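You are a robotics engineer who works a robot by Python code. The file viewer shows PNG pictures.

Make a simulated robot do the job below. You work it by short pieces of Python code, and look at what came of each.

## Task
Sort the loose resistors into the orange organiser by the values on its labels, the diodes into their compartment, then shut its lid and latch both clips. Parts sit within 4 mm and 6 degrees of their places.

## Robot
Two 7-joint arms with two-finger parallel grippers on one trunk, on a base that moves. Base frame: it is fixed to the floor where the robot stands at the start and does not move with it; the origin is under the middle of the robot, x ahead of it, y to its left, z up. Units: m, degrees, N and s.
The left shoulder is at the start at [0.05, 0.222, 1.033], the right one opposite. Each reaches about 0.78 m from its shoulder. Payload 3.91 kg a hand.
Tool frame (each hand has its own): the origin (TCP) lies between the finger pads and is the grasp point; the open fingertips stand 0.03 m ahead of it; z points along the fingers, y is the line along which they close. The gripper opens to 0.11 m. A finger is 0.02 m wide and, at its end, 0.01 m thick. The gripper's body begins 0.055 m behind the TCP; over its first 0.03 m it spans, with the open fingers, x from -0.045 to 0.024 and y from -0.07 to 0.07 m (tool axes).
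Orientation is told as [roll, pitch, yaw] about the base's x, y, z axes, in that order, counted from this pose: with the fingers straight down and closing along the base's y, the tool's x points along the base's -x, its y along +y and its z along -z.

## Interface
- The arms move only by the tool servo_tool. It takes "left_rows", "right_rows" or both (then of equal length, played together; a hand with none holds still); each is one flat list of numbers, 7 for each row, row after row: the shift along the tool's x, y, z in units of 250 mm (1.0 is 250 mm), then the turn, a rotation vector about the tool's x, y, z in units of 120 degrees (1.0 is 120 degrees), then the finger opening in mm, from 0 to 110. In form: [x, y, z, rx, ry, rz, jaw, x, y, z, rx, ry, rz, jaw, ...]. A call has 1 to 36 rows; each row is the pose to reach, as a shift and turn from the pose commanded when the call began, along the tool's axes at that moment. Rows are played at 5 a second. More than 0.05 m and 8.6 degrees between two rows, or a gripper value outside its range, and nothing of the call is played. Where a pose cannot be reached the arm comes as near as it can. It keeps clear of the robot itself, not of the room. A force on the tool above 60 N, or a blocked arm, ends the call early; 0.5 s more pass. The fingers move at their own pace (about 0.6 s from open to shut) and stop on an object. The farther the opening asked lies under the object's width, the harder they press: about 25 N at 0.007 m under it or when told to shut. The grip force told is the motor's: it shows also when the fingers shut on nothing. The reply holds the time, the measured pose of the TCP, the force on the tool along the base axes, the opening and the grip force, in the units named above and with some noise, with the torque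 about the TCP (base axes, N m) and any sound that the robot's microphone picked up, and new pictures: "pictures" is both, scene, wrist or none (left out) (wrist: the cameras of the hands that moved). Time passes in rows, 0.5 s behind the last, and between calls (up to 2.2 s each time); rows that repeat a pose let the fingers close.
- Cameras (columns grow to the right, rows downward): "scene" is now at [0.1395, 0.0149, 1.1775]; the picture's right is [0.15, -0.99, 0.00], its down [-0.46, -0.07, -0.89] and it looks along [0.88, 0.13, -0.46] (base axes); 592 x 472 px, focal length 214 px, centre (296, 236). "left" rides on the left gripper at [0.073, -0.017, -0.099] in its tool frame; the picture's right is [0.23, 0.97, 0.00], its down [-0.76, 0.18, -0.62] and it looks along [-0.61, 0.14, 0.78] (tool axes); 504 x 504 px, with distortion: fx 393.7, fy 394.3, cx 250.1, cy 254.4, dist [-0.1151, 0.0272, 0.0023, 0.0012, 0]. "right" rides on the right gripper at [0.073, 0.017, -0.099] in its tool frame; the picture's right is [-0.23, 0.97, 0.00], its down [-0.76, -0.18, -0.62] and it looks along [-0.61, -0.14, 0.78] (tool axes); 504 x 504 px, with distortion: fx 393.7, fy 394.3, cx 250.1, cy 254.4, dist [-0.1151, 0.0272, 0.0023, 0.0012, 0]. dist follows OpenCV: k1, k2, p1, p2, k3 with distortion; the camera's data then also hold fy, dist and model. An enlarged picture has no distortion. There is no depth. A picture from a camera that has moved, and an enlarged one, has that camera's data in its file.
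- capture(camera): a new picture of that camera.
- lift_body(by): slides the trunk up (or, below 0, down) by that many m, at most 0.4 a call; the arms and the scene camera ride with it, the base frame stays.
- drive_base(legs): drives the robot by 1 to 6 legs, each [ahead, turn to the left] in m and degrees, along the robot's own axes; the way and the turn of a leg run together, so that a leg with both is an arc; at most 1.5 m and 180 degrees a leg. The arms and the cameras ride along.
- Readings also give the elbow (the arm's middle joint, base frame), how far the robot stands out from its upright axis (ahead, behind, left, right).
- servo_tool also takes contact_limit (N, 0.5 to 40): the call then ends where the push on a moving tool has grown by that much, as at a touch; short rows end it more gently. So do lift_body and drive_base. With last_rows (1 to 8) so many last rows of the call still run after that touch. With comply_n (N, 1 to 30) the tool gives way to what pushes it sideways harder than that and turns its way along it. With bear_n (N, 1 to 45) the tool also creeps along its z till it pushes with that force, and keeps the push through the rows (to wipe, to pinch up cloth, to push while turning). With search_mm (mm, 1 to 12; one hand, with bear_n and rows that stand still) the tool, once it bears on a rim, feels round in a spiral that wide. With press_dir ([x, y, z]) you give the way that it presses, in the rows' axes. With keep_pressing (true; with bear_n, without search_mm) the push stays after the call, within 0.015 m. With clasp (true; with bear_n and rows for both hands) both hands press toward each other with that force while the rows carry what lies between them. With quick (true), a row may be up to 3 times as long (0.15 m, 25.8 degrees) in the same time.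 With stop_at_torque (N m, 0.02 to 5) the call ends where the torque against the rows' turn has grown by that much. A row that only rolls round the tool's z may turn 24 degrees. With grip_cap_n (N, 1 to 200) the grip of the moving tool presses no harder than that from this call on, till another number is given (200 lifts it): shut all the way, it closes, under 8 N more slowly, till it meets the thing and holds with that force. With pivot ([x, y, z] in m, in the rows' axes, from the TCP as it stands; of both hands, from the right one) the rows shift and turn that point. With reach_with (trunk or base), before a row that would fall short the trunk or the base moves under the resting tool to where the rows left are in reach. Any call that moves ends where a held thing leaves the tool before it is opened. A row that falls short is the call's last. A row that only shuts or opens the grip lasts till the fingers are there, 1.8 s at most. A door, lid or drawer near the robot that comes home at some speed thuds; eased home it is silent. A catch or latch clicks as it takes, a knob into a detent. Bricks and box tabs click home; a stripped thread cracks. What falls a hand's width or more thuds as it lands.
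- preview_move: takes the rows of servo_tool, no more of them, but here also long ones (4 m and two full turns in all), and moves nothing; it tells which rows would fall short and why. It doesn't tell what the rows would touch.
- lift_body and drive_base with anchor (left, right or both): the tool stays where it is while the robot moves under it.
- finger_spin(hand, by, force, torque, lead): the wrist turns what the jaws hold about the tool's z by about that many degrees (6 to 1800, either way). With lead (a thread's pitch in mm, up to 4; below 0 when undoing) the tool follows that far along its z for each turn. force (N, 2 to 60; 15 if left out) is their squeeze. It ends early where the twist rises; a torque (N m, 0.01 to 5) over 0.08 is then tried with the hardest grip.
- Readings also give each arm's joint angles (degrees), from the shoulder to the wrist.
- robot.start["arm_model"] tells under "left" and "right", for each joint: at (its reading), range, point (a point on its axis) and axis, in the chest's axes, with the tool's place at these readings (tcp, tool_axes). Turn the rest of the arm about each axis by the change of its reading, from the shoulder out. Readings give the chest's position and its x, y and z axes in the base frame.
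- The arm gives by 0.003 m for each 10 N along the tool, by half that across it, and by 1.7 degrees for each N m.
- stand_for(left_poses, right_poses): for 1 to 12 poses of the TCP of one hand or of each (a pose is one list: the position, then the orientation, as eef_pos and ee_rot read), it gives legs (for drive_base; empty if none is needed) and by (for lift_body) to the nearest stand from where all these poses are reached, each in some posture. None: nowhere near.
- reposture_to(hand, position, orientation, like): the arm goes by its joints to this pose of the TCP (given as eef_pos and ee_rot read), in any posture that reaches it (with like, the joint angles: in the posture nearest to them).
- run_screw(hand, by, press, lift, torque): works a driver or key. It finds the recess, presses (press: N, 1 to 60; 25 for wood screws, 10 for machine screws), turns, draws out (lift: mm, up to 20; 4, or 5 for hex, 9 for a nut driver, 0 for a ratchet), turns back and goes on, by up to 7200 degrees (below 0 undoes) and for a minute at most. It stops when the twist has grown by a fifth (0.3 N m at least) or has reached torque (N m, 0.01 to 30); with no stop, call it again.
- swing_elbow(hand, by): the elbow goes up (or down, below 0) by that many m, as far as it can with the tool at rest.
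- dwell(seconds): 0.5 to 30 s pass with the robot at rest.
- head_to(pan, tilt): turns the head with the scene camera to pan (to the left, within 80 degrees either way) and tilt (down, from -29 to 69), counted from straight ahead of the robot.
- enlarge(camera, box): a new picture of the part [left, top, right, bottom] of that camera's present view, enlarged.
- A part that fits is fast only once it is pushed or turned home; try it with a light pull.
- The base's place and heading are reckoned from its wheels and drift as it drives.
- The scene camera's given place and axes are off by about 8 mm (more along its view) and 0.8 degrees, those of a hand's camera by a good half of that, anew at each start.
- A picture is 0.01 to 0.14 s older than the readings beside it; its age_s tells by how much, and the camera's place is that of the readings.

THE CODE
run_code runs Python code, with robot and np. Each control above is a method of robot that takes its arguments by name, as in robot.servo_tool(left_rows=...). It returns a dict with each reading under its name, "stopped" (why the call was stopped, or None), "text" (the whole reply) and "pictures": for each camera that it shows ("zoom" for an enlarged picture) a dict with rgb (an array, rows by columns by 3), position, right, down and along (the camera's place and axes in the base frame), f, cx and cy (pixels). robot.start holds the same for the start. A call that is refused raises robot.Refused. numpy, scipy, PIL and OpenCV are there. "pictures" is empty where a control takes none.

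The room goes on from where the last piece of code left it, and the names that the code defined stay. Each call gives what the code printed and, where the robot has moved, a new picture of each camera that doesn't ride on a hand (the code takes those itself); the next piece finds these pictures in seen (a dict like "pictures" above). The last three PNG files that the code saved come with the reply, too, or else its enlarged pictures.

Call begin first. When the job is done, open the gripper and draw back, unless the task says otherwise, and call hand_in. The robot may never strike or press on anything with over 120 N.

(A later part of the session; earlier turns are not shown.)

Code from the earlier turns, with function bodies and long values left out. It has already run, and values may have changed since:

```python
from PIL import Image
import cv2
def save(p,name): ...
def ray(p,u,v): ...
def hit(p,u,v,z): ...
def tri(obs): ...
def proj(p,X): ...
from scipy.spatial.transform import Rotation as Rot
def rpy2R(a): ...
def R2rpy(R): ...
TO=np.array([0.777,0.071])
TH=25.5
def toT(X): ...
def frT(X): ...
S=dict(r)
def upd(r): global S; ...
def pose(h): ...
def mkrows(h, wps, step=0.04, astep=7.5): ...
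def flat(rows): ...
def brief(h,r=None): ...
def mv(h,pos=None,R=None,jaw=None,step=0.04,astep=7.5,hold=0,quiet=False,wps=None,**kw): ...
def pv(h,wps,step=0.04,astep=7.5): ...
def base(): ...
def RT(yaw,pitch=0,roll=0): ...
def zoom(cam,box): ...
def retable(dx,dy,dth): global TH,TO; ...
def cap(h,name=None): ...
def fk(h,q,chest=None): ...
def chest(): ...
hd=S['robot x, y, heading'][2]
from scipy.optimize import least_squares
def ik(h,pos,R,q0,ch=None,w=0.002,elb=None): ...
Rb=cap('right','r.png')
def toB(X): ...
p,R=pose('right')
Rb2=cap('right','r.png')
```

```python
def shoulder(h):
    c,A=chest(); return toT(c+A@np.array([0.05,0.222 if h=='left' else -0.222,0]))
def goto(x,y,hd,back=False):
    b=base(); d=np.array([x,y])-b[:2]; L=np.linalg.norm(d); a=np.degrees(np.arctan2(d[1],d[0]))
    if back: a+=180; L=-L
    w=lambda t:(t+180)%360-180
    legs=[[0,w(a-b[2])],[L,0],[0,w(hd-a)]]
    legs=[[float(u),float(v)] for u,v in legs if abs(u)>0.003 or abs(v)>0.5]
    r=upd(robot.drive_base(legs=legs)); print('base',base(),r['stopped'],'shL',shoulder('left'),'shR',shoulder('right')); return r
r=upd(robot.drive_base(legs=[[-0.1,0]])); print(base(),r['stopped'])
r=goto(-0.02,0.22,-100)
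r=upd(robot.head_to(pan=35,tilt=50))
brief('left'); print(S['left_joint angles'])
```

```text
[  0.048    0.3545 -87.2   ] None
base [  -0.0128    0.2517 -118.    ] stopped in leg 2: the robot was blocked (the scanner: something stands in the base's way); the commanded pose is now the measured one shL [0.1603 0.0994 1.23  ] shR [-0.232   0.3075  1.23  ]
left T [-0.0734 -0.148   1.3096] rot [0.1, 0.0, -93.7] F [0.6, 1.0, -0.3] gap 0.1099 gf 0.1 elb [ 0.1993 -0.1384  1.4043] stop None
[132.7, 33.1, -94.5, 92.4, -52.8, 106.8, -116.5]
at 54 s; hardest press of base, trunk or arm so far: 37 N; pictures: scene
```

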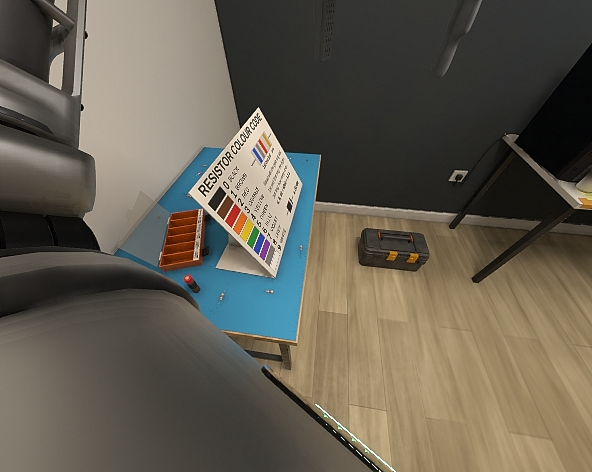

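```python
r=upd(robot.drive_base(legs=[[0,18]])); print(base(),r['stopped'],shoulder('left'))
def st(h='left'):
    t,R,P=fk(h,S[h+'_joint angles'],chest())
    print('  q',S[h+'_joint angles'],'sh',toT(P[1]),'el',toT(P[3]),'wr',toT(P[5]))
mv('left',frT([0.18,-0.18,1.27]),RT(-60)); st()
mv('left',frT([0.28,-0.2,1.25]),RT(-20)); st()
mv('left',frT([0.34,-0.22,1.2]),RT(10)); st()
L2=cap('left','l.png')
```

```text
[ -0.0164   0.2485 -99.7   ] None [0.1979 0.1621 1.2301]
left T [ 0.1821 -0.1796  1.2679] rot [0.1, 0.0, -36.0] F [0.1, 0.3, 0.4] gap 0.1099 gf 0.1 elb [ 0.3968 -0.016   1.3616] stop None
  q [134.1, 53.0, -103.8, 99.0, -60.4, 107.6, -93.4] sh [0.1986 0.1621 1.2301] el [ 0.3983 -0.0158  1.3621] wr [ 0.1803 -0.1795  1.4574]
left T [ 0.2784 -0.2017  1.2514] rot [-0.1, 0.0, 4.3] F [0.4, -0.5, 0.0] gap 0.1099 gf 0.0 elb [0.4363 0.0148 1.3317] stop None
  q [137.0, 63.9, -110.2, 94.2, -68.1, 110.7, -69.6] sh [0.1985 0.162  1.2295] el [0.4368 0.0154 1.3329] wr [ 0.2793 -0.2003  1.4424]
left T [ 0.3406 -0.2168  1.2   ] rot [0.1, 0.1, 34.0] F [-0.5, 0.2, 0.5] gap 0.1099 gf 0.0 elb [0.459  0.0302 1.3036] stop None
  q [134.7, 71.3, -115.9, 91.6, -75.7, 106.4, -51.5] sh [0.1979 0.1628 1.2288] el [0.4563 0.0329 1.3018] wr [ 0.342  -0.2179  1.3877]
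at 60 s; hardest press of base, trunk or arm so far: 37 N; pictures: scene, l.png
```

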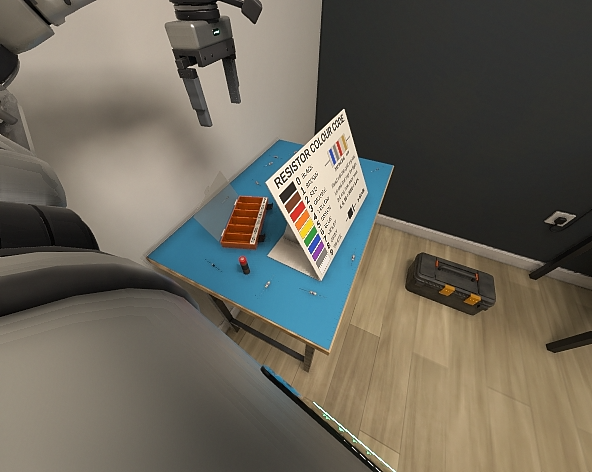

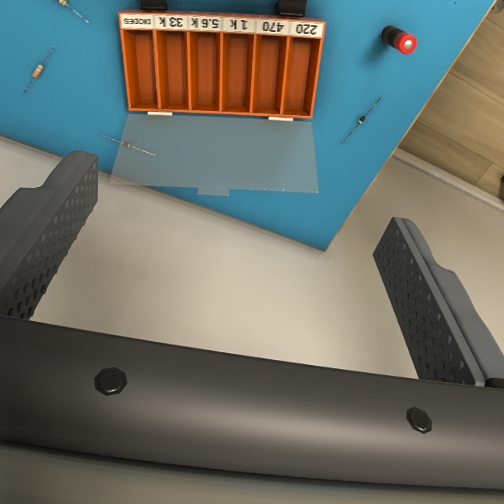

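```python
V=[]
def look(h,T,yaw,pitch=0,roll=0,name=None,show=True):
    r=mv(h,frT(T),RT(yaw,pitch,roll),hold=1,quiet=True)
    p=cap(h,name); p['tool']=pose(h); 
    if show: st(h)
    return p
def montage(ps,name,cols=3,s=1.0):
    ims=[np.asarray(p['rgb'] if isinstance(p,dict) else p) for p in ps]
    H=max(i.shape[0] for i in ims);W=max(i.shape[1] for i in ims)
    rows=(len(ims)+cols-1)//cols; M=np.zeros((rows*H,cols*W,3),np.uint8)
    for k,i in enumerate(ims): M[(k//cols)*H:(k//cols)*H+i.shape[0],(k%cols)*W:(k%cols)*W+i.shape[1]]=i
    if s!=1: M=cv2.resize(M,None,fx=s,fy=s,interpolation=cv2.INTER_CUBIC)
    Image.fromarray(M).save(name)
for T,yaw in [([0.29,-0.23,1.15],15),([0.31,-0.18,1.15],-40),([0.34,-0.16,1.15],-90),([0.36,-0.33,1.15],-90),([0.33,-0.28,1.15],50),([0.35,-0.30,1.15],100)]:
    V.append(look('left',T,yaw))
montage(V,'m.png')
```

```text
q [127.3, 67.4, -116.8, 97.0, -75.7, 96.1, -38.7] sh [0.198  0.1627 1.2288] el [0.4445 0.011  1.3009] wr [ 0.2902 -0.2302  1.3378]
  q [129.4, 78.1, -113.0, 108.2, -77.8, 102.7, -90.7] sh [0.1982 0.1628 1.2285] el [0.471  0.0506 1.2728] wr [ 0.3089 -0.1789  1.339 ]
  q [127.2, 84.8, -107.7, 110.0, -80.0, 107.1, -144.6] sh [0.198  0.1626 1.2285] el [0.4822 0.0749 1.2514] wr [ 0.3386 -0.1598  1.339 ]
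  q [113.2, 55.2, -108.9, 59.0, -79.0, 97.4, -168.2] sh [0.1983 0.1622 1.2314] el [ 0.4006 -0.0464  1.2985] wr [ 0.3621 -0.3298  1.3378]
  q [121.0, 63.2, -113.7, 80.9, -77.7, 96.3, -14.8] sh [0.1981 0.1619 1.2312] el [ 0.4304 -0.0114  1.3018] wr [ 0.3276 -0.2787  1.3385]
  q [121.5, 59.9, -117.3, 71.4, -75.8, 95.1, 27.8] sh [0.1985 0.1627 1.2301] el [ 0.4201 -0.021   1.3083] wr [ 0.3509 -0.2995  1.3401]
at 72 s; hardest press of base, trunk or arm so far: 37 N; pictures: scene, m.png
```

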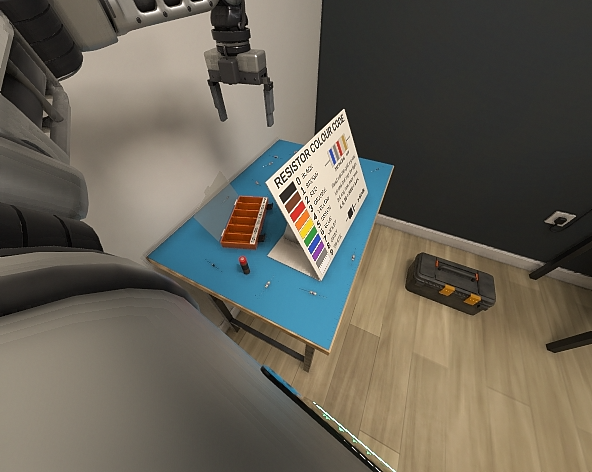

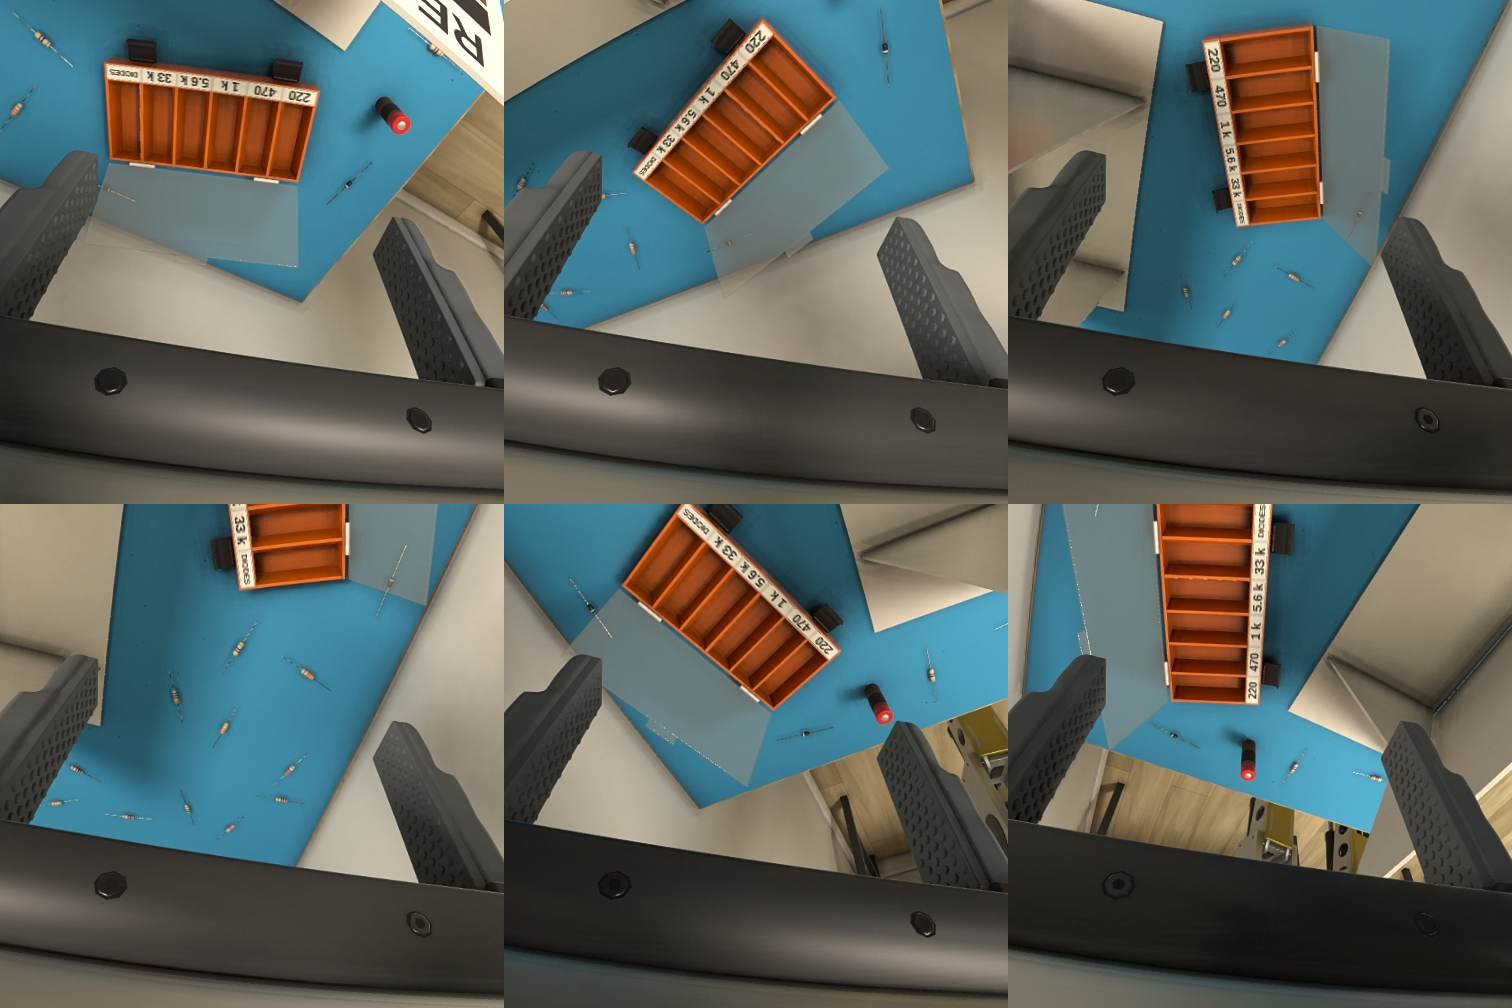

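```python
obs={
'dl':{0:(105,62),1:(633,174),2:(1236,227),3:(239,591)},
'tl':{0:(320,89),1:(766,18),2:(1202,38),4:(842,652),5:(1261,705)},
'th':{0:(297,182),1:(837,97),2:(1314,25),4:(769,711),5:(1170,701)},
'dh':{0:(109,162),1:(705,222),2:(1322,218),3:(347,581),4:(622,584)},
'bat':{0:(401,124),4:(884,716),5:(1248,774)},
'd1':{0:(349,183),1:(885,47),4:(806,734),5:(1176,735)},
'tc':{0:(302,302),1:(973,181),4:(701,808)},
'cb':{0:(346,51),2:(1163,21),4:(875,632),5:(1289,711)},
'hA':{0:(266,180),1:(811,123),2:(1317,67),4:(750,694),5:(1167,673)},
'hB':{0:(142,164),1:(728,200),2:(1322,194),3:(347,538),4:(650,611),5:(1156,537)},
'e':{0:(16,109),1:(632,248),2:(1294,276),3:(307,673)},
'f':{0:(42,40),1:(523,183),2:(1238,259),3:(239,648)},
}
OB=[(n,k,np.array([uv[0]-504*(k%3),uv[1]-504*(k//3)],float)) for n,d in obs.items() for k,uv in d.items()]
def crop(p,uv,r=10,s=8):
    M=np.array([[s,0,(r-uv[0])*s],[0,s,(r-uv[1])*s]],float)
    c=cv2.warpAffine(np.asarray(p['rgb']),M,(2*r*s,2*r*s),flags=cv2.INTER_CUBIC)
    cv2.drawMarker(c,(r*s,r*s),(0,255,0),cv2.MARKER_CROSS,14,1); return c
def corr(p,x):
    A=np.array([p['right'],p['down'],p['along']]).T
    A=Rot.from_matrix(A).as_matrix()
    q=dict(p); q['position']=np.array(p['position'])+A@x[:3]
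    B=A@Rot.from_rotvec(x[3:6]).as_matrix(); q['right'],q['down'],q['along']=B.T; return q
def ba(V,OB,x0=np.zeros(6)):
    names=sorted({o[0] for o in OB})
    X0=[tri([(V[k],*uv) for n,k,uv in OB if n==m])[0] for m in names]
    def f(z):
        C=[corr(p,z[:6]) for p in V]; X=dict(zip(names,z[6:].reshape(-1,3)))
        return np.concatenate([proj(C[k],X[n])-uv for n,k,uv in OB]+[z[:3]/0.005,z[3:6]/0.009])
    z0=np.r_[x0,np.ravel(X0)]; print('rms0',np.sqrt(np.mean(f(z0)**2)))
    s=least_squares(f,z0,loss='soft_l1',x_scale=0.001); 
    print('rms',np.sqrt(np.mean(s.fun**2)),'t',s.x[:3]*1000,'w',np.degrees(s.x[3:6]))
    sd=np.sqrt(np.diag(np.linalg.inv(s.jac.T@s.jac)))*np.sqrt(np.mean(s.fun**2)); print('sd',sd[:3]*1000,np.degrees(sd[3:6]))
    return s.x[:6],dict(zip(names,s.x[6:].reshape(-1,3))),s.fun
xl,X,res=ba(V,OB)
for n in X: print(n,toT(X[n]))
montage([crop(V[k],uv) for n,k,uv in OB],'m.png',cols=9)
```

```text
rms0 6.872150497879328
rms 7.499673822082297 t [ 0.7254 -2.6397 -2.6788] w [ 0.0765 -0.1416  0.151 ]
sd [16.014  30.4698 36.5537] [2.0837 1.9658 1.6909]
bat [ 0.2693 -0.0792  0.8806]
cb [ 0.2442 -0.1497  0.8234]
d1 [ 0.3665 -0.057   0.8233]
dh [ 0.461  -0.3235  0.8415]
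dl [ 0.3594 -0.3582  0.8453]
e [ 0.4598 -0.4421  0.8202]
f [ 0.3737 -0.4298  0.8181]
hA [ 0.3992 -0.1546  0.8478]
hB [ 0.4476 -0.2866  0.8445]
tc [0.5647 0.0009 0.8232]
th [ 0.3868 -0.12    0.844 ]
tl [ 0.2864 -0.1543  0.844 ]
at 72 s; hardest press of base, trunk or arm so far: 37 N; pictures: m.png
```

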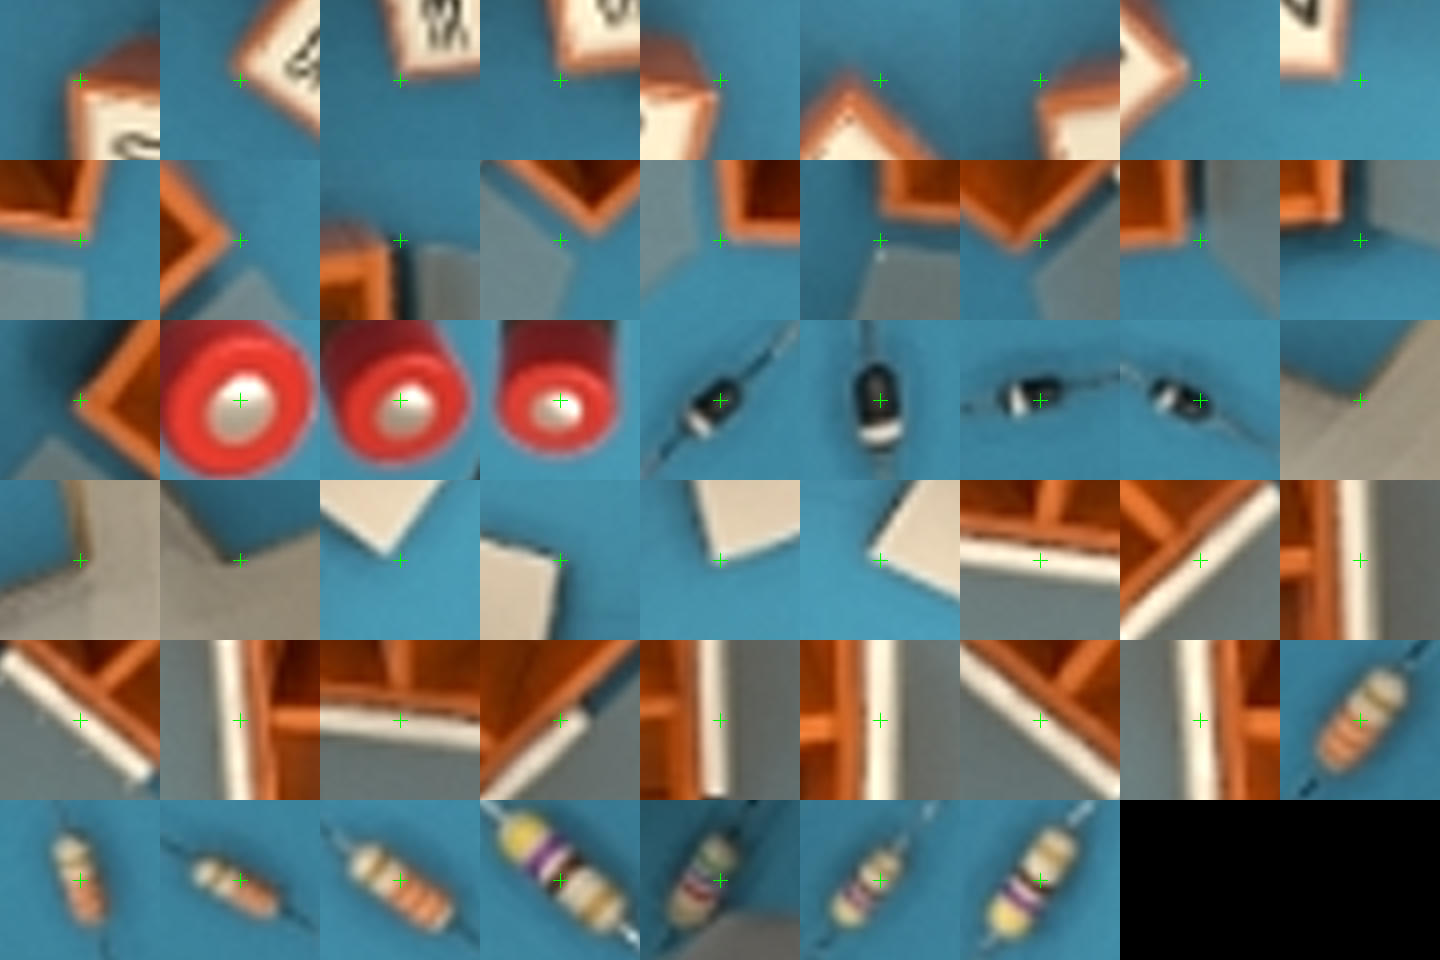

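```python
off={'dl':{0:(-1.25,.5),1:(-1.1,-1.9),2:(.1,-.5),3:(0,-.5)},
'tl':{0:(-.1,1.6),1:(-3.6,.6),2:(-.4,2.6),4:(-1.1,-1.5),5:(-2.1,0)},
'th':{0:(1.4,-.25),1:(-.9,-.4),2:(-1.5,1.25),4:(4.4,-.5),5:(.9,0)},
'dh':{0:(.25,-3),1:(-3,1.5),2:(-1.6,.5),3:(-2.5,-2.25),4:(-.6,0)},
'bat':{0:(.1,1.1),4:(.75,1.4),5:(-.4,1.25)},
'd1':{0:(-.75,.75),1:(-.25,.75),4:(-1.1,-.4),5:(-2.25,.1)},
'tc':{0:(0,0),1:(.6,1.25),4:(-1.5,.6)},
'cb':{0:(-1.6,-.4),2:(0,1),4:(-.6,.4),5:(-1.75,-.75)},
'e':{0:(.1,0),1:(0,0),2:(-.5,1),3:(.25,1)},
'f':{0:(.25,-1),2:(-1.5,1.1),3:(-1,.4)}}
OB2=[(n,k,uv+off[n][k]) for n,k,uv in OB if n in off and k in off[n]]
xl,X,res=ba(V,OB2)
for n in X: print(n,toT(X[n]))
for k in range(6): print(k,np.array([res[2*i:2*i+2] for i,o in enumerate(OB2) if o[1]==k]).mean(0))
for a,b in(('dl','tl'),('dh','th'),('tl','th'),('dl','dh')):
    d=toT(X[b])-toT(X[a]); print(a,b,np.linalg.norm(d),np.degrees(np.arctan2(d[1],d[0])))
for p in V:
    t,R=p['tool']; print(R.T@(p['position']-t)*1000,R.T@p['along'])
```

```text
rms0 0.985124538770958
rms 0.48900475929350495 t [ 1.3806 -1.6709 -1.2953] w [ 0.2378 -0.1695  0.0501]
sd [1.0373 1.7837 2.1098] [0.1338 0.1303 0.108 ]
bat [ 0.2696 -0.0805  0.8844]
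cb [ 0.2451 -0.1508  0.824 ]
d1 [ 0.3678 -0.0572  0.8227]
dh [ 0.4575 -0.3228  0.845 ]
dl [ 0.3597 -0.3583  0.844 ]
e [ 0.4596 -0.4413  0.8213]
f [ 0.3728 -0.4284  0.8216]
tc [0.5669 0.0021 0.8209]
th [ 0.3846 -0.1211  0.8468]
tl [ 0.2869 -0.1562  0.8458]
0 [0.0047 0.639 ]
1 [-0.069 -0.298]
2 [-0.2302 -0.0938]
3 [ 0.145  -0.1632]
4 [-0.2795  0.0212]
5 [ 1.0106 -0.4083]
dl tl 0.21487206583315832 109.8110979521792
dh th 0.21452313562004433 109.86609185501497
tl th 0.10381257781107543 19.78168576779744
dl dh 0.10401820823560992 19.974345067958396
[ 72.5787 -16.3604 -98.3892] [-0.6076  0.1423  0.7814]
[ 73.1369 -16.2065 -99.2562] [-0.6077  0.1441  0.7809]
[ 73.8244 -15.5578 -98.3429] [-0.6076  0.1439  0.7811]
[ 73.359  -15.4006 -99.4173] [-0.6076  0.1421  0.7814]
[ 72.5858 -17.6576 -99.3124] [-0.6067  0.1413  0.7823]
[ 73.5833 -18.4426 -99.0117] [-0.6069  0.1432  0.7818]
at 72 s; hardest press of base, trunk or arm so far: 37 N; pictures: none, as the robot has not moved
```

```python
ZT=0.82
CAL={'left':xl,'right':np.zeros(6)}
def cap(h,name=None):
    r=robot.capture(camera=h); upd(r); p=corr(r['pictures'][h],CAL[h]); p['raw']=r['pictures'][h]; p['tool']=pose(h)
    if name: save(p,name)
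    return p
def zoomh(h,box):
    r=robot.enlarge(camera=h,box=[int(round(b)) for b in box]); upd(r); p=corr(r['pictures']['zoom'],CAL[h]); p['raw']=r['pictures']['zoom']; p['tool']=pose(h); return p
def draw(p,pts,col=(0,255,0),im=None):
    im=np.asarray(p['rgb']).copy() if im is None else im
    for X in pts:
        u=proj(p,X); cv2.drawMarker(im,(int(round(u[0])),int(round(u[1]))),col,cv2.MARKER_CROSS,9,1)
    return im
mv('left',frT([0.34,-0.25,1.12]),RT(20),jaw=20,hold=3)
ims=[]
for j in (20,0):
    mv('left',None,None,jaw=j,hold=3,quiet=True)
    for i in range(2):
        p=cap('left'); t,R=p['tool']; print(R.T@(p['raw']['position']-t)*1000,toT(t),S['left_finger_gap'])
    z=zoomh('left',[170,120,330,280]); t,R=z['tool']; g=S['left_finger_gap']/2
    print({a:b for a,b in z['raw'].items() if a!='rgb'})
    ims.append(draw(z,[t+R@np.array([x,y,zz]) for x in(-.01,.01) for y in(-g,g) for zz in (0.03,0.02)]))
montage(ims+[p],'m.png')
```

```text
left T [ 0.3409 -0.248   1.1202] rot [0.3, 0.0, 43.8] F [0.7, 0.1, -0.5] gap 0.0202 gf 0.0 elb [0.4493 0.016  1.2855] stop None
[ 71.4795 -18.4852 -97.5735] [ 0.3409 -0.248   1.1202] 0.0202
[ 71.4795 -18.4852 -97.5735] [ 0.3409 -0.248   1.1202] 0.0202
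{'position': array([ 1.1227, -0.0798,  1.2178]), 'right': array([-0.8396,  0.5431,  0.0051]), 'down': array([0.4278, 0.6556, 0.6223]), 'along': array([ 0.3347,  0.5247, -0.7828]), 'f': 1216.1, 'cx': 252.6, 'cy': 424.1, 'age_s': 0.038}
[ 72.6056 -18.7882 -97.4731] [ 0.3405 -0.2476  1.12  ] 0.0
[ 72.6056 -18.7882 -97.4731] [ 0.3405 -0.2476  1.12  ] 0.0
{'position': array([ 1.1216, -0.0805,  1.2175]), 'right': array([-0.8404,  0.5419,  0.0067]), 'down': array([0.4278, 0.6558, 0.6221]), 'along': array([ 0.3328,  0.5257, -0.7829]), 'f': 1216.1, 'cx': 252.6, 'cy': 424.1, 'age_s': 0.041}
at 77 s; hardest press of base, trunk or arm so far: 37 N; pictures: scene, m.png
```

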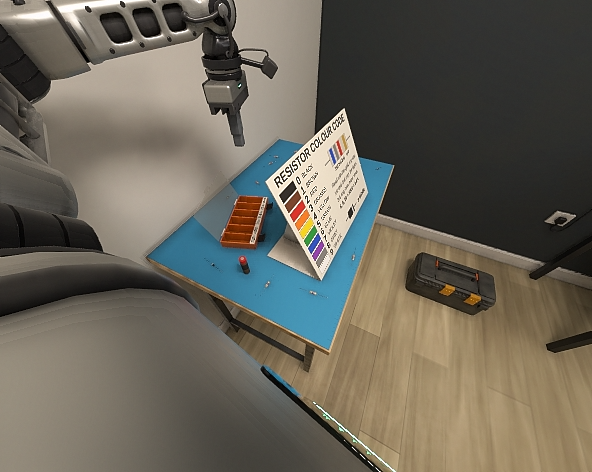

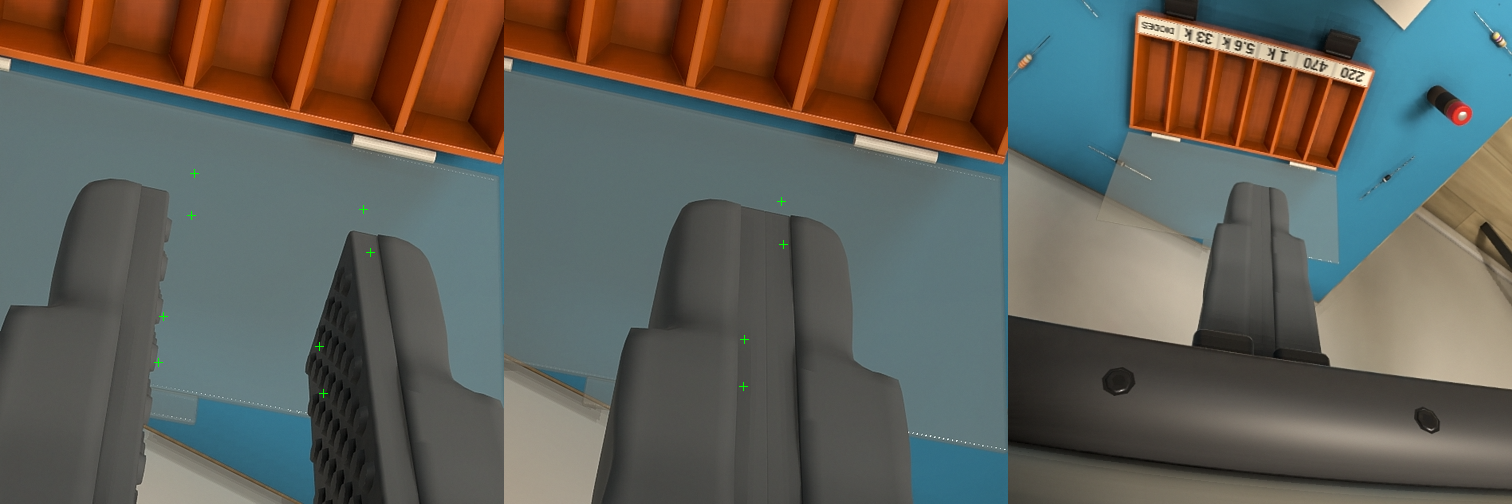

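```python
PC={'left':np.array([0.073,-0.017,-0.099]),'right':np.array([0.073,0.017,-0.099])}
V2=[]
for p in V:
    t,R=p['tool']; q=dict(p); q['position']=t+R@PC['left']; V2.append(q)
_=ba(V2,OB2)
for i in range(4):
    r=upd(robot.dwell(seconds=0.5)); p=cap('left'); t,R=p['tool']
    tf,Rf,P=fk('left',S['left_joint angles'],chest())
    print(toT(t),toT(p['raw']['position']-R@PC['left']),toT(tf),S['chest position'],S['left_ee_rot'])
```

```text
rms0 0.9380372358164368
rms 0.4464524881668584 t [ 1.9443 -2.0019 -2.0754] w [ 0.0957 -0.255   0.161 ]
sd [0.9605 1.687  2.0297] [0.1187 0.121  0.0987]
[ 0.3408 -0.2498  1.121 ] [ 0.3415 -0.2492  1.1185] [ 0.3409 -0.2489  1.1183] [0.6356, 0.2915, 1.2283] [0.3, 0.1, 44.0]
[ 0.3409 -0.2498  1.121 ] [ 0.3415 -0.2492  1.1185] [ 0.3409 -0.2491  1.119 ] [0.6356, 0.2915, 1.2283] [0.3, 0.1, 44.0]
[ 0.3409 -0.2498  1.121 ] [ 0.3415 -0.2491  1.1185] [ 0.3409 -0.2491  1.119 ] [0.6356, 0.2915, 1.2283] [0.3, 0.1, 44.0]
[ 0.341  -0.2497  1.121 ] [ 0.3415 -0.2491  1.1185] [ 0.3409 -0.2489  1.1183] [0.6356, 0.2915, 1.2283] [0.3, 0.1, 44.0]
at 79 s; hardest press of base, trunk or arm so far: 37 N; pictures: scene
```

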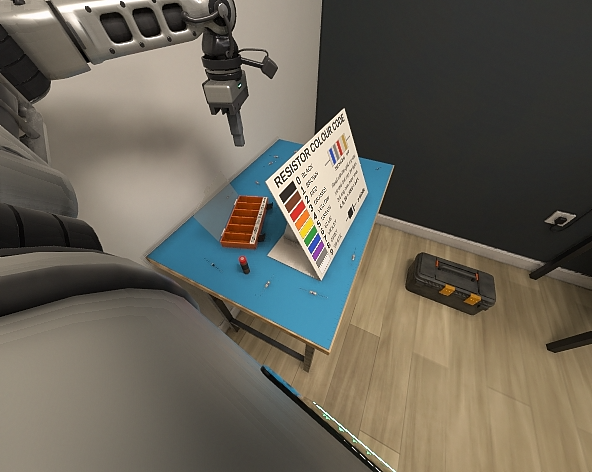

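```python
def camtool(p,h,tool):
    t,R=tool; q=dict(p); q['position']=t+R@PC[h]; return q
zc=dict(z['raw']); zc['tool']=z['tool']
mv('left',None,None,jaw=110,hold=3,quiet=True)
zl=zoomh('left',[40,120,140,220]); zr=zoomh('left',[340,190,440,290])
montage([zl,zr],'m.png',cols=2,s=1.5)
```

```text
at 81 s; hardest press of base, trunk or arm so far: 37 N; pictures: scene, m.png
```

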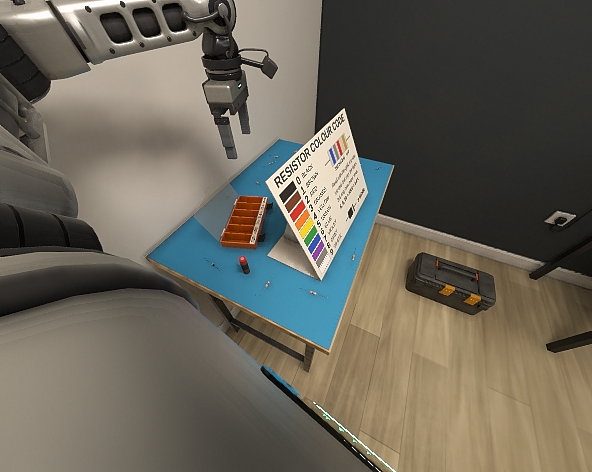

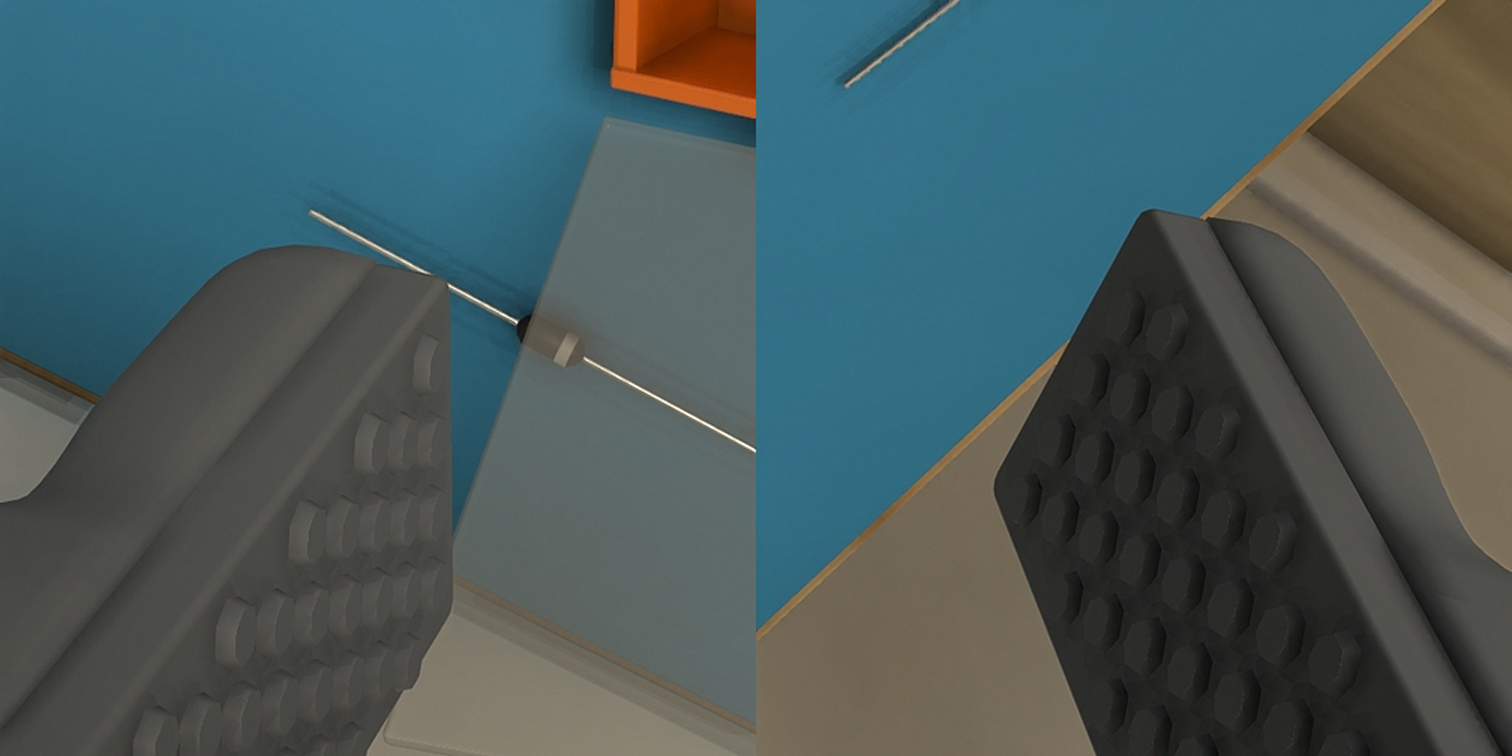

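```python
def rawt(p,h='left'):
    q=camtool(p['raw'],h,p['tool']); q['tool']=p['tool']; return q
zc=camtool(zc,'left',zc['tool'])
FT=[(rawt(zl),(449/1.5,278/1.5),1,-1,.055),(rawt(zl),(453/1.5,610/1.5),-1,-1,.055),(rawt(zr),(391/1.5,206/1.5),1,1,.055),(rawt(zr),(236/1.5,490/1.5),-1,1,.055),
    (zc,(169,190),1,-1,.0101),(zc,(351,230),1,1,.0101),(zc,(262,210),1,0,0),(zc,(305,368),-1,1,.0101)]
def ba2(V,OB,FT):
    names=sorted({o[0] for o in OB})
    X0=[tri([(V[k],*uv) for n,k,uv in OB if n==m])[0] for m in names]
    def f(z):
        C=[corr(p,z[:6]) for p in V]; X=dict(zip(names,z[9:].reshape(-1,3))); w,zz,dg=z[6:9]
        e=[proj(C[k],X[n])-uv for n,k,uv in OB]
        for p,uv,sx,sy,g in FT:
            t,R=p['tool']; e.append((proj(corr(p,z[:6]),t+R@np.array([sx*w,sy*(g+dg),zz]))-uv)*394/p['f'])
        return np.concatenate(e+[z[:3]/0.008,z[3:6]/0.014,[(w-0.01)/0.002,(zz-0.03)/0.0005,dg/0.002]])
    z0=np.r_[np.zeros(6),0.01,0.03,0,np.ravel(X0)]
    s=least_squares(f,z0,loss='soft_l1',x_scale=0.001)
    print('rms',np.sqrt(np.mean(s.fun**2)),'t',s.x[:3]*1000,'w',np.degrees(s.x[3:6]),'fing',s.x[6:9]*1000, s.fun[2*len(OB):])
    sd=np.sqrt(np.diag(np.linalg.inv(s.jac.T@s.jac)))*np.sqrt(np.mean(s.fun**2)); print('sd',sd[:3]*1000,np.degrees(sd[3:6]))
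    return s.x[:6],dict(zip(names,s.x[9:].reshape(-1,3)))
xl,X=ba2(V2,OB2,FT)
for n in X: print(n,toT(X[n]))
```

```text
rms 0.4872015622268368 t [ 1.2795 -4.2684 -0.7446] w [-0.01   -0.0835 -0.0422] fing [10.0092 29.988   0.7616] [-0.2467  0.2087 -0.1417  1.5015  0.1805 -0.4816 -0.1608 -0.0327  0.2162  0.3723 -0.2273 -0.3513 -0.3374  0.0766  0.6927 -1.609   0.1599 -0.5335
 -0.0931 -0.0124 -0.1041 -0.0526  0.0046 -0.0241  0.3808]
sd [0.1557 0.2559 0.5136] [0.0723 0.0508 0.0749]
bat [ 0.2684 -0.0828  0.8863]
cb [ 0.2443 -0.1518  0.8249]
d1 [ 0.366  -0.0587  0.8246]
dh [ 0.4556 -0.3224  0.8465]
dl [ 0.3588 -0.3579  0.8455]
e [ 0.4578 -0.4398  0.8239]
f [ 0.3715 -0.427   0.8246]
tc [0.5639 0.0007 0.8232]
th [ 0.383  -0.1217  0.8475]
tl [ 0.286  -0.157   0.8465]
at 81 s; hardest press of base, trunk or arm so far: 37 N; pictures: none, as the robot has not moved
```

```python
CAL['left']=xl; ZT=0.8225
def cap(h,name=None):
    r=robot.capture(camera=h); upd(r); raw=r['pictures'][h]; tool=pose(h)
    p=corr(camtool(raw,h,tool),CAL[h]); p['raw']=raw; p['tool']=tool
    if name: save(p,name)
    return p
def zoomh(h,box):
    r=robot.enlarge(camera=h,box=[int(round(b)) for b in box]); upd(r); raw=r['pictures']['zoom']; tool=pose(h)
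    p=corr(camtool(raw,h,tool),CAL[h]); p['raw']=raw; p['tool']=tool; return p
mv('left',frT([0.30,-0.22,1.16]),RT(-15),jaw=20,hold=2)
zs=zoom('scene',[170,0,330,140]); t,R=pose('left')
im=draw(zs,[t+R@np.array([x,-0.017,z]) for x in (0,0.05,0.073,0.1,0.125) for z in (0.03,0,-0.05,-0.099,-0.15)])
pE=look('left',[0.22,-0.12,1.22],-90); pF=look('left',[0.27,-0.25,1.22],-120)
montage([im,pE,pF],'m.png')
```

```text
left T [ 0.2986 -0.2192  1.1586] rot [-0.3, -0.1, 9.1] F [0.4, -0.2, -0.9] gap 0.0204 gf 0.0 elb [0.4509 0.0157 1.2928] stop None
  q [133.2, 68.7, -101.4, 118.0, -62.0, 108.1, -118.5] sh [0.1983 0.162  1.2283] el [0.4494 0.0245 1.3119] wr [ 0.2193 -0.1201  1.4095]
  q [116.9, 59.9, -93.7, 86.1, -77.6, 110.4, -172.4] sh [0.1984 0.1624 1.2287] el [ 0.4183 -0.0249  1.3029] wr [ 0.2707 -0.2501  1.4072]
at 87 s; hardest press of base, trunk or arm so far: 37 N; pictures: scene, m.png
```

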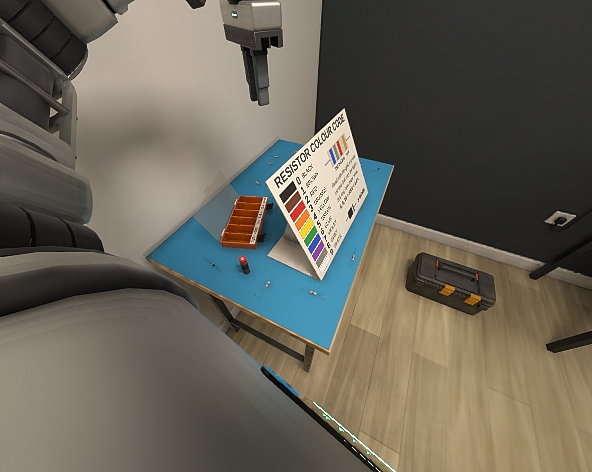

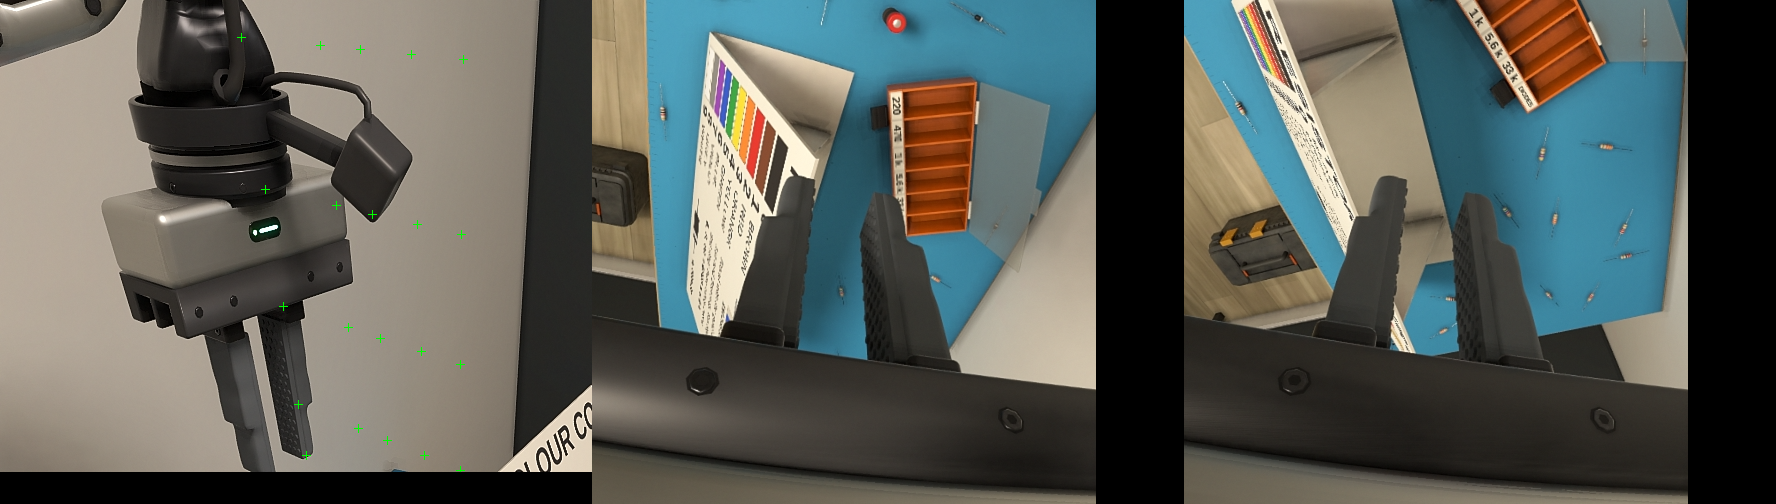

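```python
VC=[corr(p,xl) for p in V2]
x,e=tri([(pE,228,160),(VC[0],381,3)]); print('cardTL',toT(x),e)
print('card bottom L',toT(hit(pE,119,33,ZT)),'base back L',toT(hit(pE,262,72,ZT)),'base back R',toT(hit(VC[3],102,726-504,ZT)))
print('top edge',[toT(hit(pF,*uv,1.095)) for uv in [(70,0),(140,160),(232,350)]])
print('wall',toT(hit(pF,480,310,ZT)),toT(hit(VC[3],298,866-504,ZT)),toT(hit(VC[3],475,2,ZT)),toT(hit(VC[0],302,302,ZT)))
for n,uv in dict(f=(239,648),e=(307,673),i=(176,695),d=(225,726),c=(292,769),b=(282,800),a=(230,828),h=(187,807),j=(129,817),k=(57,803),l=(77,770),g=(391,583)).items():
    print(n,toT(hit(VC[3],uv[0],uv[1]-504,ZT+.003)))
x,e=tri([(VC[0],297,266),(VC[1],889-504,168),(VC[2],1389-1008,38)]); print('lidN',toT(x),e)
x,e=tri([(VC[1],724-504,297),(VC[3],424,605-504),(VC[2],1378-1008,265)]); print('lidF',toT(x),e)
```

```text
cardTL [ 0.21   -0.1948  0.9952] [0.007253710163330206, 0.007253710163330387]
card bottom L [ 0.07   -0.1434  0.8225] base back L [ 0.242  -0.1516  0.8225] base back R [ 0.219  -0.571   0.8225]
top edge [array([ 0.2049, -0.1631,  1.095 ]), array([ 0.201 , -0.2539,  1.095 ]), array([ 0.1972, -0.4439,  1.095 ])]
wall [ 0.5585 -0.8053  0.8225] [ 0.5586 -0.7964  0.8225] [ 0.5608 -0.2279  0.8225] [0.5628 0.0002 0.8225]
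f [ 0.372  -0.4259  0.8255]
e [ 0.4562 -0.4378  0.8255]
i [ 0.3098 -0.502   0.8255]
d [ 0.3769 -0.5331  0.8255]
c [ 0.4815 -0.5823  0.8255]
b [ 0.4846 -0.6434  0.8255]
a [ 0.4212 -0.7219  0.8255]
h [ 0.3483 -0.6907  0.8255]
j [ 0.2616 -0.7345  0.8255]
k [ 0.1488 -0.7307  0.8255]
l [ 0.1837 -0.6541  0.8255]
g [ 0.5098 -0.3178  0.8255]
lidN [ 0.4257 -0.1067  0.9418] [0.0008455152193768959, 0.0016566487107767779, 0.001359040337909268]
lidF [ 0.501  -0.3095  0.9377] [0.0015102984995376092, 0.002184763564860324, 0.0022414970782743296]
at 87 s; hardest press of base, trunk or arm so far: 37 N; pictures: none, as the robot has not moved
```

```python
from scipy.spatial import ConvexHull
def hull(P,th=0.0015):
    P=np.array(P,float); Q=np.vstack([P+d for d in np.vstack([np.eye(3),-np.eye(3)])*th]); return ConvexHull(Q).equations
BOX=dict(c=np.array([0.3709,-0.2398]),a=19.9)
def bx(u,v,z):
    a=np.radians(BOX['a']); return np.r_[BOX['c']+u*np.array([np.cos(a),np.sin(a)])+v*np.array([-np.sin(a),np.cos(a)]),z]
def mkobs(lid=True):
    global OBS
    OBS=dict(card=hull([[.070,-.143,ZT],[.048,-.568,ZT],[.208,-.150,1.097],[.188,-.575,1.097],[.242,-.152,ZT],[.219,-.571,ZT]]),
      box=hull([bx(u,v,z) for u in(-.052,.054) for v in(-.107,.107) for z in(ZT,.847)],0.0002),
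      clips=hull([bx(u,v,z) for u in(-.052,-.078) for v in(-.08,.08) for z in(ZT,.84)]),
      bat=hull([[.2684+.009*np.cos(t),-.0828+.009*np.sin(t),z] for t in np.arange(8)*np.pi/4 for z in(ZT,.887)]))
    if lid:
        OBS['lid']=hull([bx(u,v,z) for u,z in((.055,.847),(.098,.942)) for v in(-.108,.108)])
        OBS['tab']=hull([bx(u,v,z) for u,z in((.098,.942),(.102,.951)) for v in(-.015,.015)])
mkobs()
def boxpts(x,y,z,d=0.008):
    g=[np.linspace(a,b,max(2,int((b-a)/d)+1)) for a,b in(x,y,z)]
    P=np.array(np.meshgrid(*g)).reshape(3,-1).T
    m=np.zeros(len(P),bool)
    for i,(a,b) in enumerate((x,y,z)): m|=np.isclose(P[:,i],a)|np.isclose(P[:,i],b)
    return P[m]
def cyl(r,z0,z1): return np.array([[r*np.cos(t),r*np.sin(t),z] for t in np.arange(24)*np.pi/12 for z in np.arange(z0,z1,0.008)])
GB={h:dict(body=np.vstack([boxpts((-.045,.024),(-.07,.07),(-.11,-.055))]),wrist=cyl(.043,-.23,-.11),cam=boxpts((.045,.102),(-.042,.008) if h=='left' else (-.008,.042),(-.15,-.095))) for h in('left','right')}
def gpts(h,jaw):
    g=jaw/2000; F=[]
    for s in(1,-1):
        F+=[boxpts((-.01,.01),(g,g+.011),(.007,.03),.004)*[1,s,1],boxpts((-.011,.011),(g,g+.018),(-.055,.007),.005)*[1,s,1]]
    return dict(GB[h],fing=np.vstack(F))
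def toTs(P):
    c,s=np.cos(np.radians(TH)),np.sin(np.radians(TH)); d=P[:,:2]-TO
    return np.c_[c*d[:,0]+s*d[:,1],-s*d[:,0]+c*d[:,1],P[:,2]]
def dists(P,rad=0):
    o={n:float((P@E[:,:3].T+E[:,3]).max(1).min())-rad for n,E in OBS.items()}
    o['wall']=float(0.562-P[:,0].max())-rad; return o
def clear(h,pos,R,jaw,P=None):
    o={}
    for n,G in gpts(h,jaw).items():
        Q=toTs(G@R.T+pos)
        for k,v in dists(Q).items(): o[n+'-'+k]=v
        if n!='fing': o[n+'-table']=float(Q[:,2].min()-ZT)
    if P is not None:
        for n,a,b,rad in(('upper',P[1],P[3],.058),('fore',P[3],P[5],.05)):
            for k,v in dists(toTs(np.linspace(a,b,20)),rad).items(): o[n+'-'+k]=v
    return o
def check(h,wps,lim=0.025,show=True):
    pa,Ra=pose(h); q=np.array(S[h+'_joint angles']); j=S[h+'_finger_gap']*1000; W={}; worst=0
    for pb,Rb,jj in wps:
        pb=pa if pb is None else np.array(pb); Rb=Ra if Rb is None else Rb; j=j if jj is None else jj
        rv=Rot.from_matrix(Ra.T@Rb).as_rotvec(); n=max(1,int(np.ceil(np.linalg.norm(pb-pa)/0.02)),int(np.degrees(np.linalg.norm(rv))/10))
        for i in range(1,n+1):
            p=pa+(pb-pa)*i/n; R=Ra@Rot.from_rotvec(rv*i/n).as_matrix()
            q,e,ea,P=ik(h,p,R,q); worst=max(worst,e+ea/200)
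            for k,v in clear(h,p,R,j,P).items(): W[k]=min(W.get(k,9),v)
        pa,Ra=pb,Rb
    W={k:round(v*1000) for k,v in sorted(W.items(),key=lambda x:x[1]) if v<lim}
    if show: print('clear mm',W,'ikerr',round(worst,4),'q',np.round(q))
    return W,worst
def W(T,yaw,pitch=0,roll=0,jaw=None): return (frT(T),RT(yaw,pitch,roll),jaw)
def go(h,wps,minc=4,ignore=(),**kw):
    c,e=check(h,wps)
    bad={k:v for k,v in c.items() if v<minc and k not in ignore}
    assert not bad,bad
    assert e<0.004,('reach',e)
    rows=mkrows(h,wps,kw.get('step',0.04),kw.get('astep',7.5))
    if len(rows)+kw.get('hold',0)<=36: r=mv(h,wps=wps,**kw)
    else:
        for w in wps:
            r=mv(h,wps=[w],**kw)
            if r['stopped']: break
    if r['stopped'] and 'contact_limit' not in kw: raise RuntimeError(r['stopped'])
    return r
def ortho(p,c,half,res=0.0002,z=None,ang=0):
    z=ZT+.003 if z is None else z
    hx,hy=(half,half) if np.isscalar(half) else half
    u=np.arange(-hx,hx,res)+res/2; v=np.arange(-hy,hy,res)+res/2
    U,Vv=np.meshgrid(u,v); a=np.radians(ang)
    # picture right = +u (angle ang in T), picture up = +v
    Tx=c[0]+U*np.cos(a)+Vv*np.sin(a); Ty=c[1]+U*np.sin(a)-Vv*np.cos(a)
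    cc,s=np.cos(np.radians(TH)),np.sin(np.radians(TH))
    D=np.stack([TO[0]+cc*Tx-s*Ty,TO[1]+s*Tx+cc*Ty,np.full_like(Tx,z)],-1)-p['position']
    w=D@p['along']; x=D@p['right']/w; y=D@p['down']/w
    if p.get('dist') is not None:
        k1,k2,p1,p2,k3=p['dist'];r2=x*x+y*y;sc=1+k1*r2+k2*r2*r2
        x,y=x*sc+2*p1*x*y+p2*(r2+2*x*x),y*sc+p1*(r2+2*y*y)+2*p2*x*y
    im=cv2.remap(np.asarray(p['rgb']),(p['cx']+p['f']*x).astype(np.float32),(p['cy']+p.get('fy',p['f'])*y).astype(np.float32),cv2.INTER_CUBIC)
    return im,Tx,Ty
O=[ortho(p,[0.37,-0.2],(0.2,0.22),0.0008)[0] for p in (VC[0],VC[2],VC[4])]
montage(O,'m.png')
```

```text
at 87 s; hardest press of base, trunk or arm so far: 37 N; pictures: m.png
```

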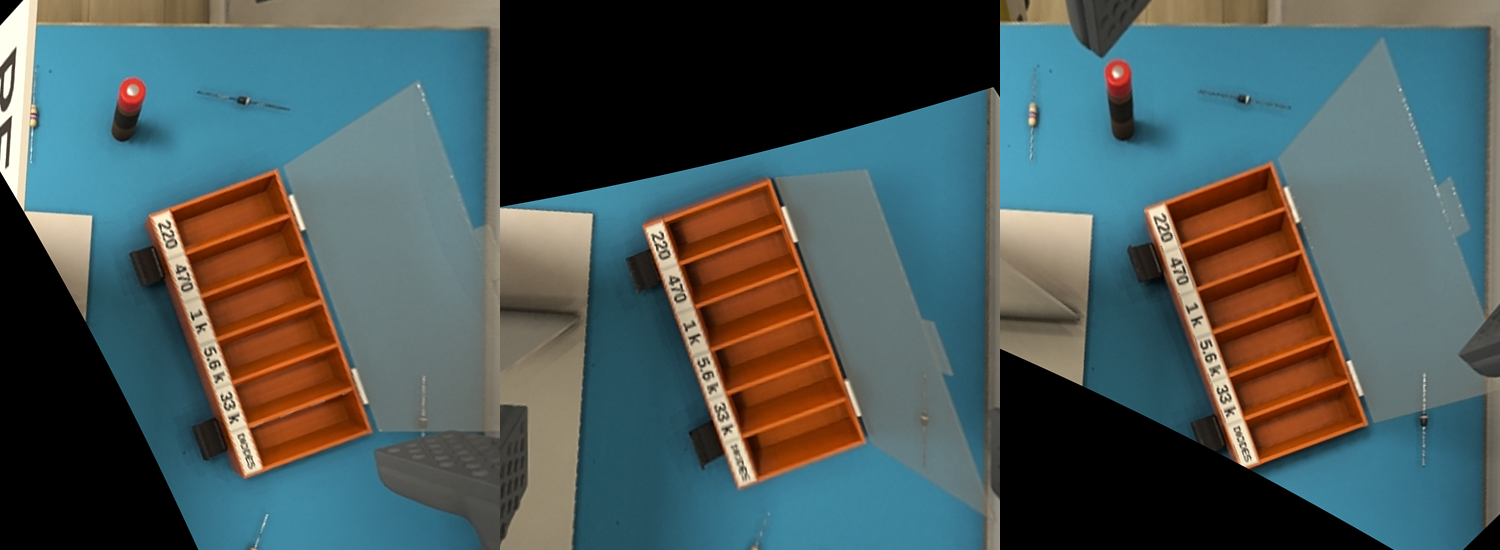

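```python
go('left',[W([0.35,-0.23,1.16],-50,jaw=60),W([0.36,-0.23,1.15],20),W([0.36,-0.23,1.02],20)],hold=2); st()
p=cap('left','l.png')
z=zoomh('left',[60,0,440,200]); 
def boxview(p,z=0.847,res=0.0002,half=(0.075,0.12)):
    im,Tx,Ty=ortho(p,BOX['c'],half,res,z=z,ang=BOX['a']); im=im.copy()
    return im
def grid(im,half,res,us=(),vs=(),col=(0,255,0)):
    for u in us: x=int(round((u+half[0])/res-.5)); cv2.line(im,(x,0),(x,im.shape[0]),col,1)
    for v in vs: y=int(round((half[1]-v)/res-.5)); cv2.line(im,(0,y),(im.shape[1],y),col,1)
    return im
montage([grid(boxview(q),(0.075,0.12),0.0002,(-.0515,0,.0515),(-.107,0,.107)) for q in (p,z)],'m.png',cols=2)
```

```text
clear mm {} ikerr 0.0 q [ 102.   78. -108.   95.  -88.   84.  -44.]
left T [ 0.3602 -0.2296  1.0189] rot [0.0, 0.0, 44.1] F [0.1, -0.1, 1.0] gap 0.0602 gf 0.0 elb [0.4692 0.0354 1.2382] stop None
  q [97.1, 78.4, -102.9, 95.2, -89.1, 83.9, -43.9] sh [0.1989 0.1625 1.2331] el [0.4698 0.0379 1.2385] wr [ 0.3623 -0.2284  1.2084]
at 92 s; hardest press of base, trunk or arm so far: 37 N; pictures: scene, l.png, m.png
```

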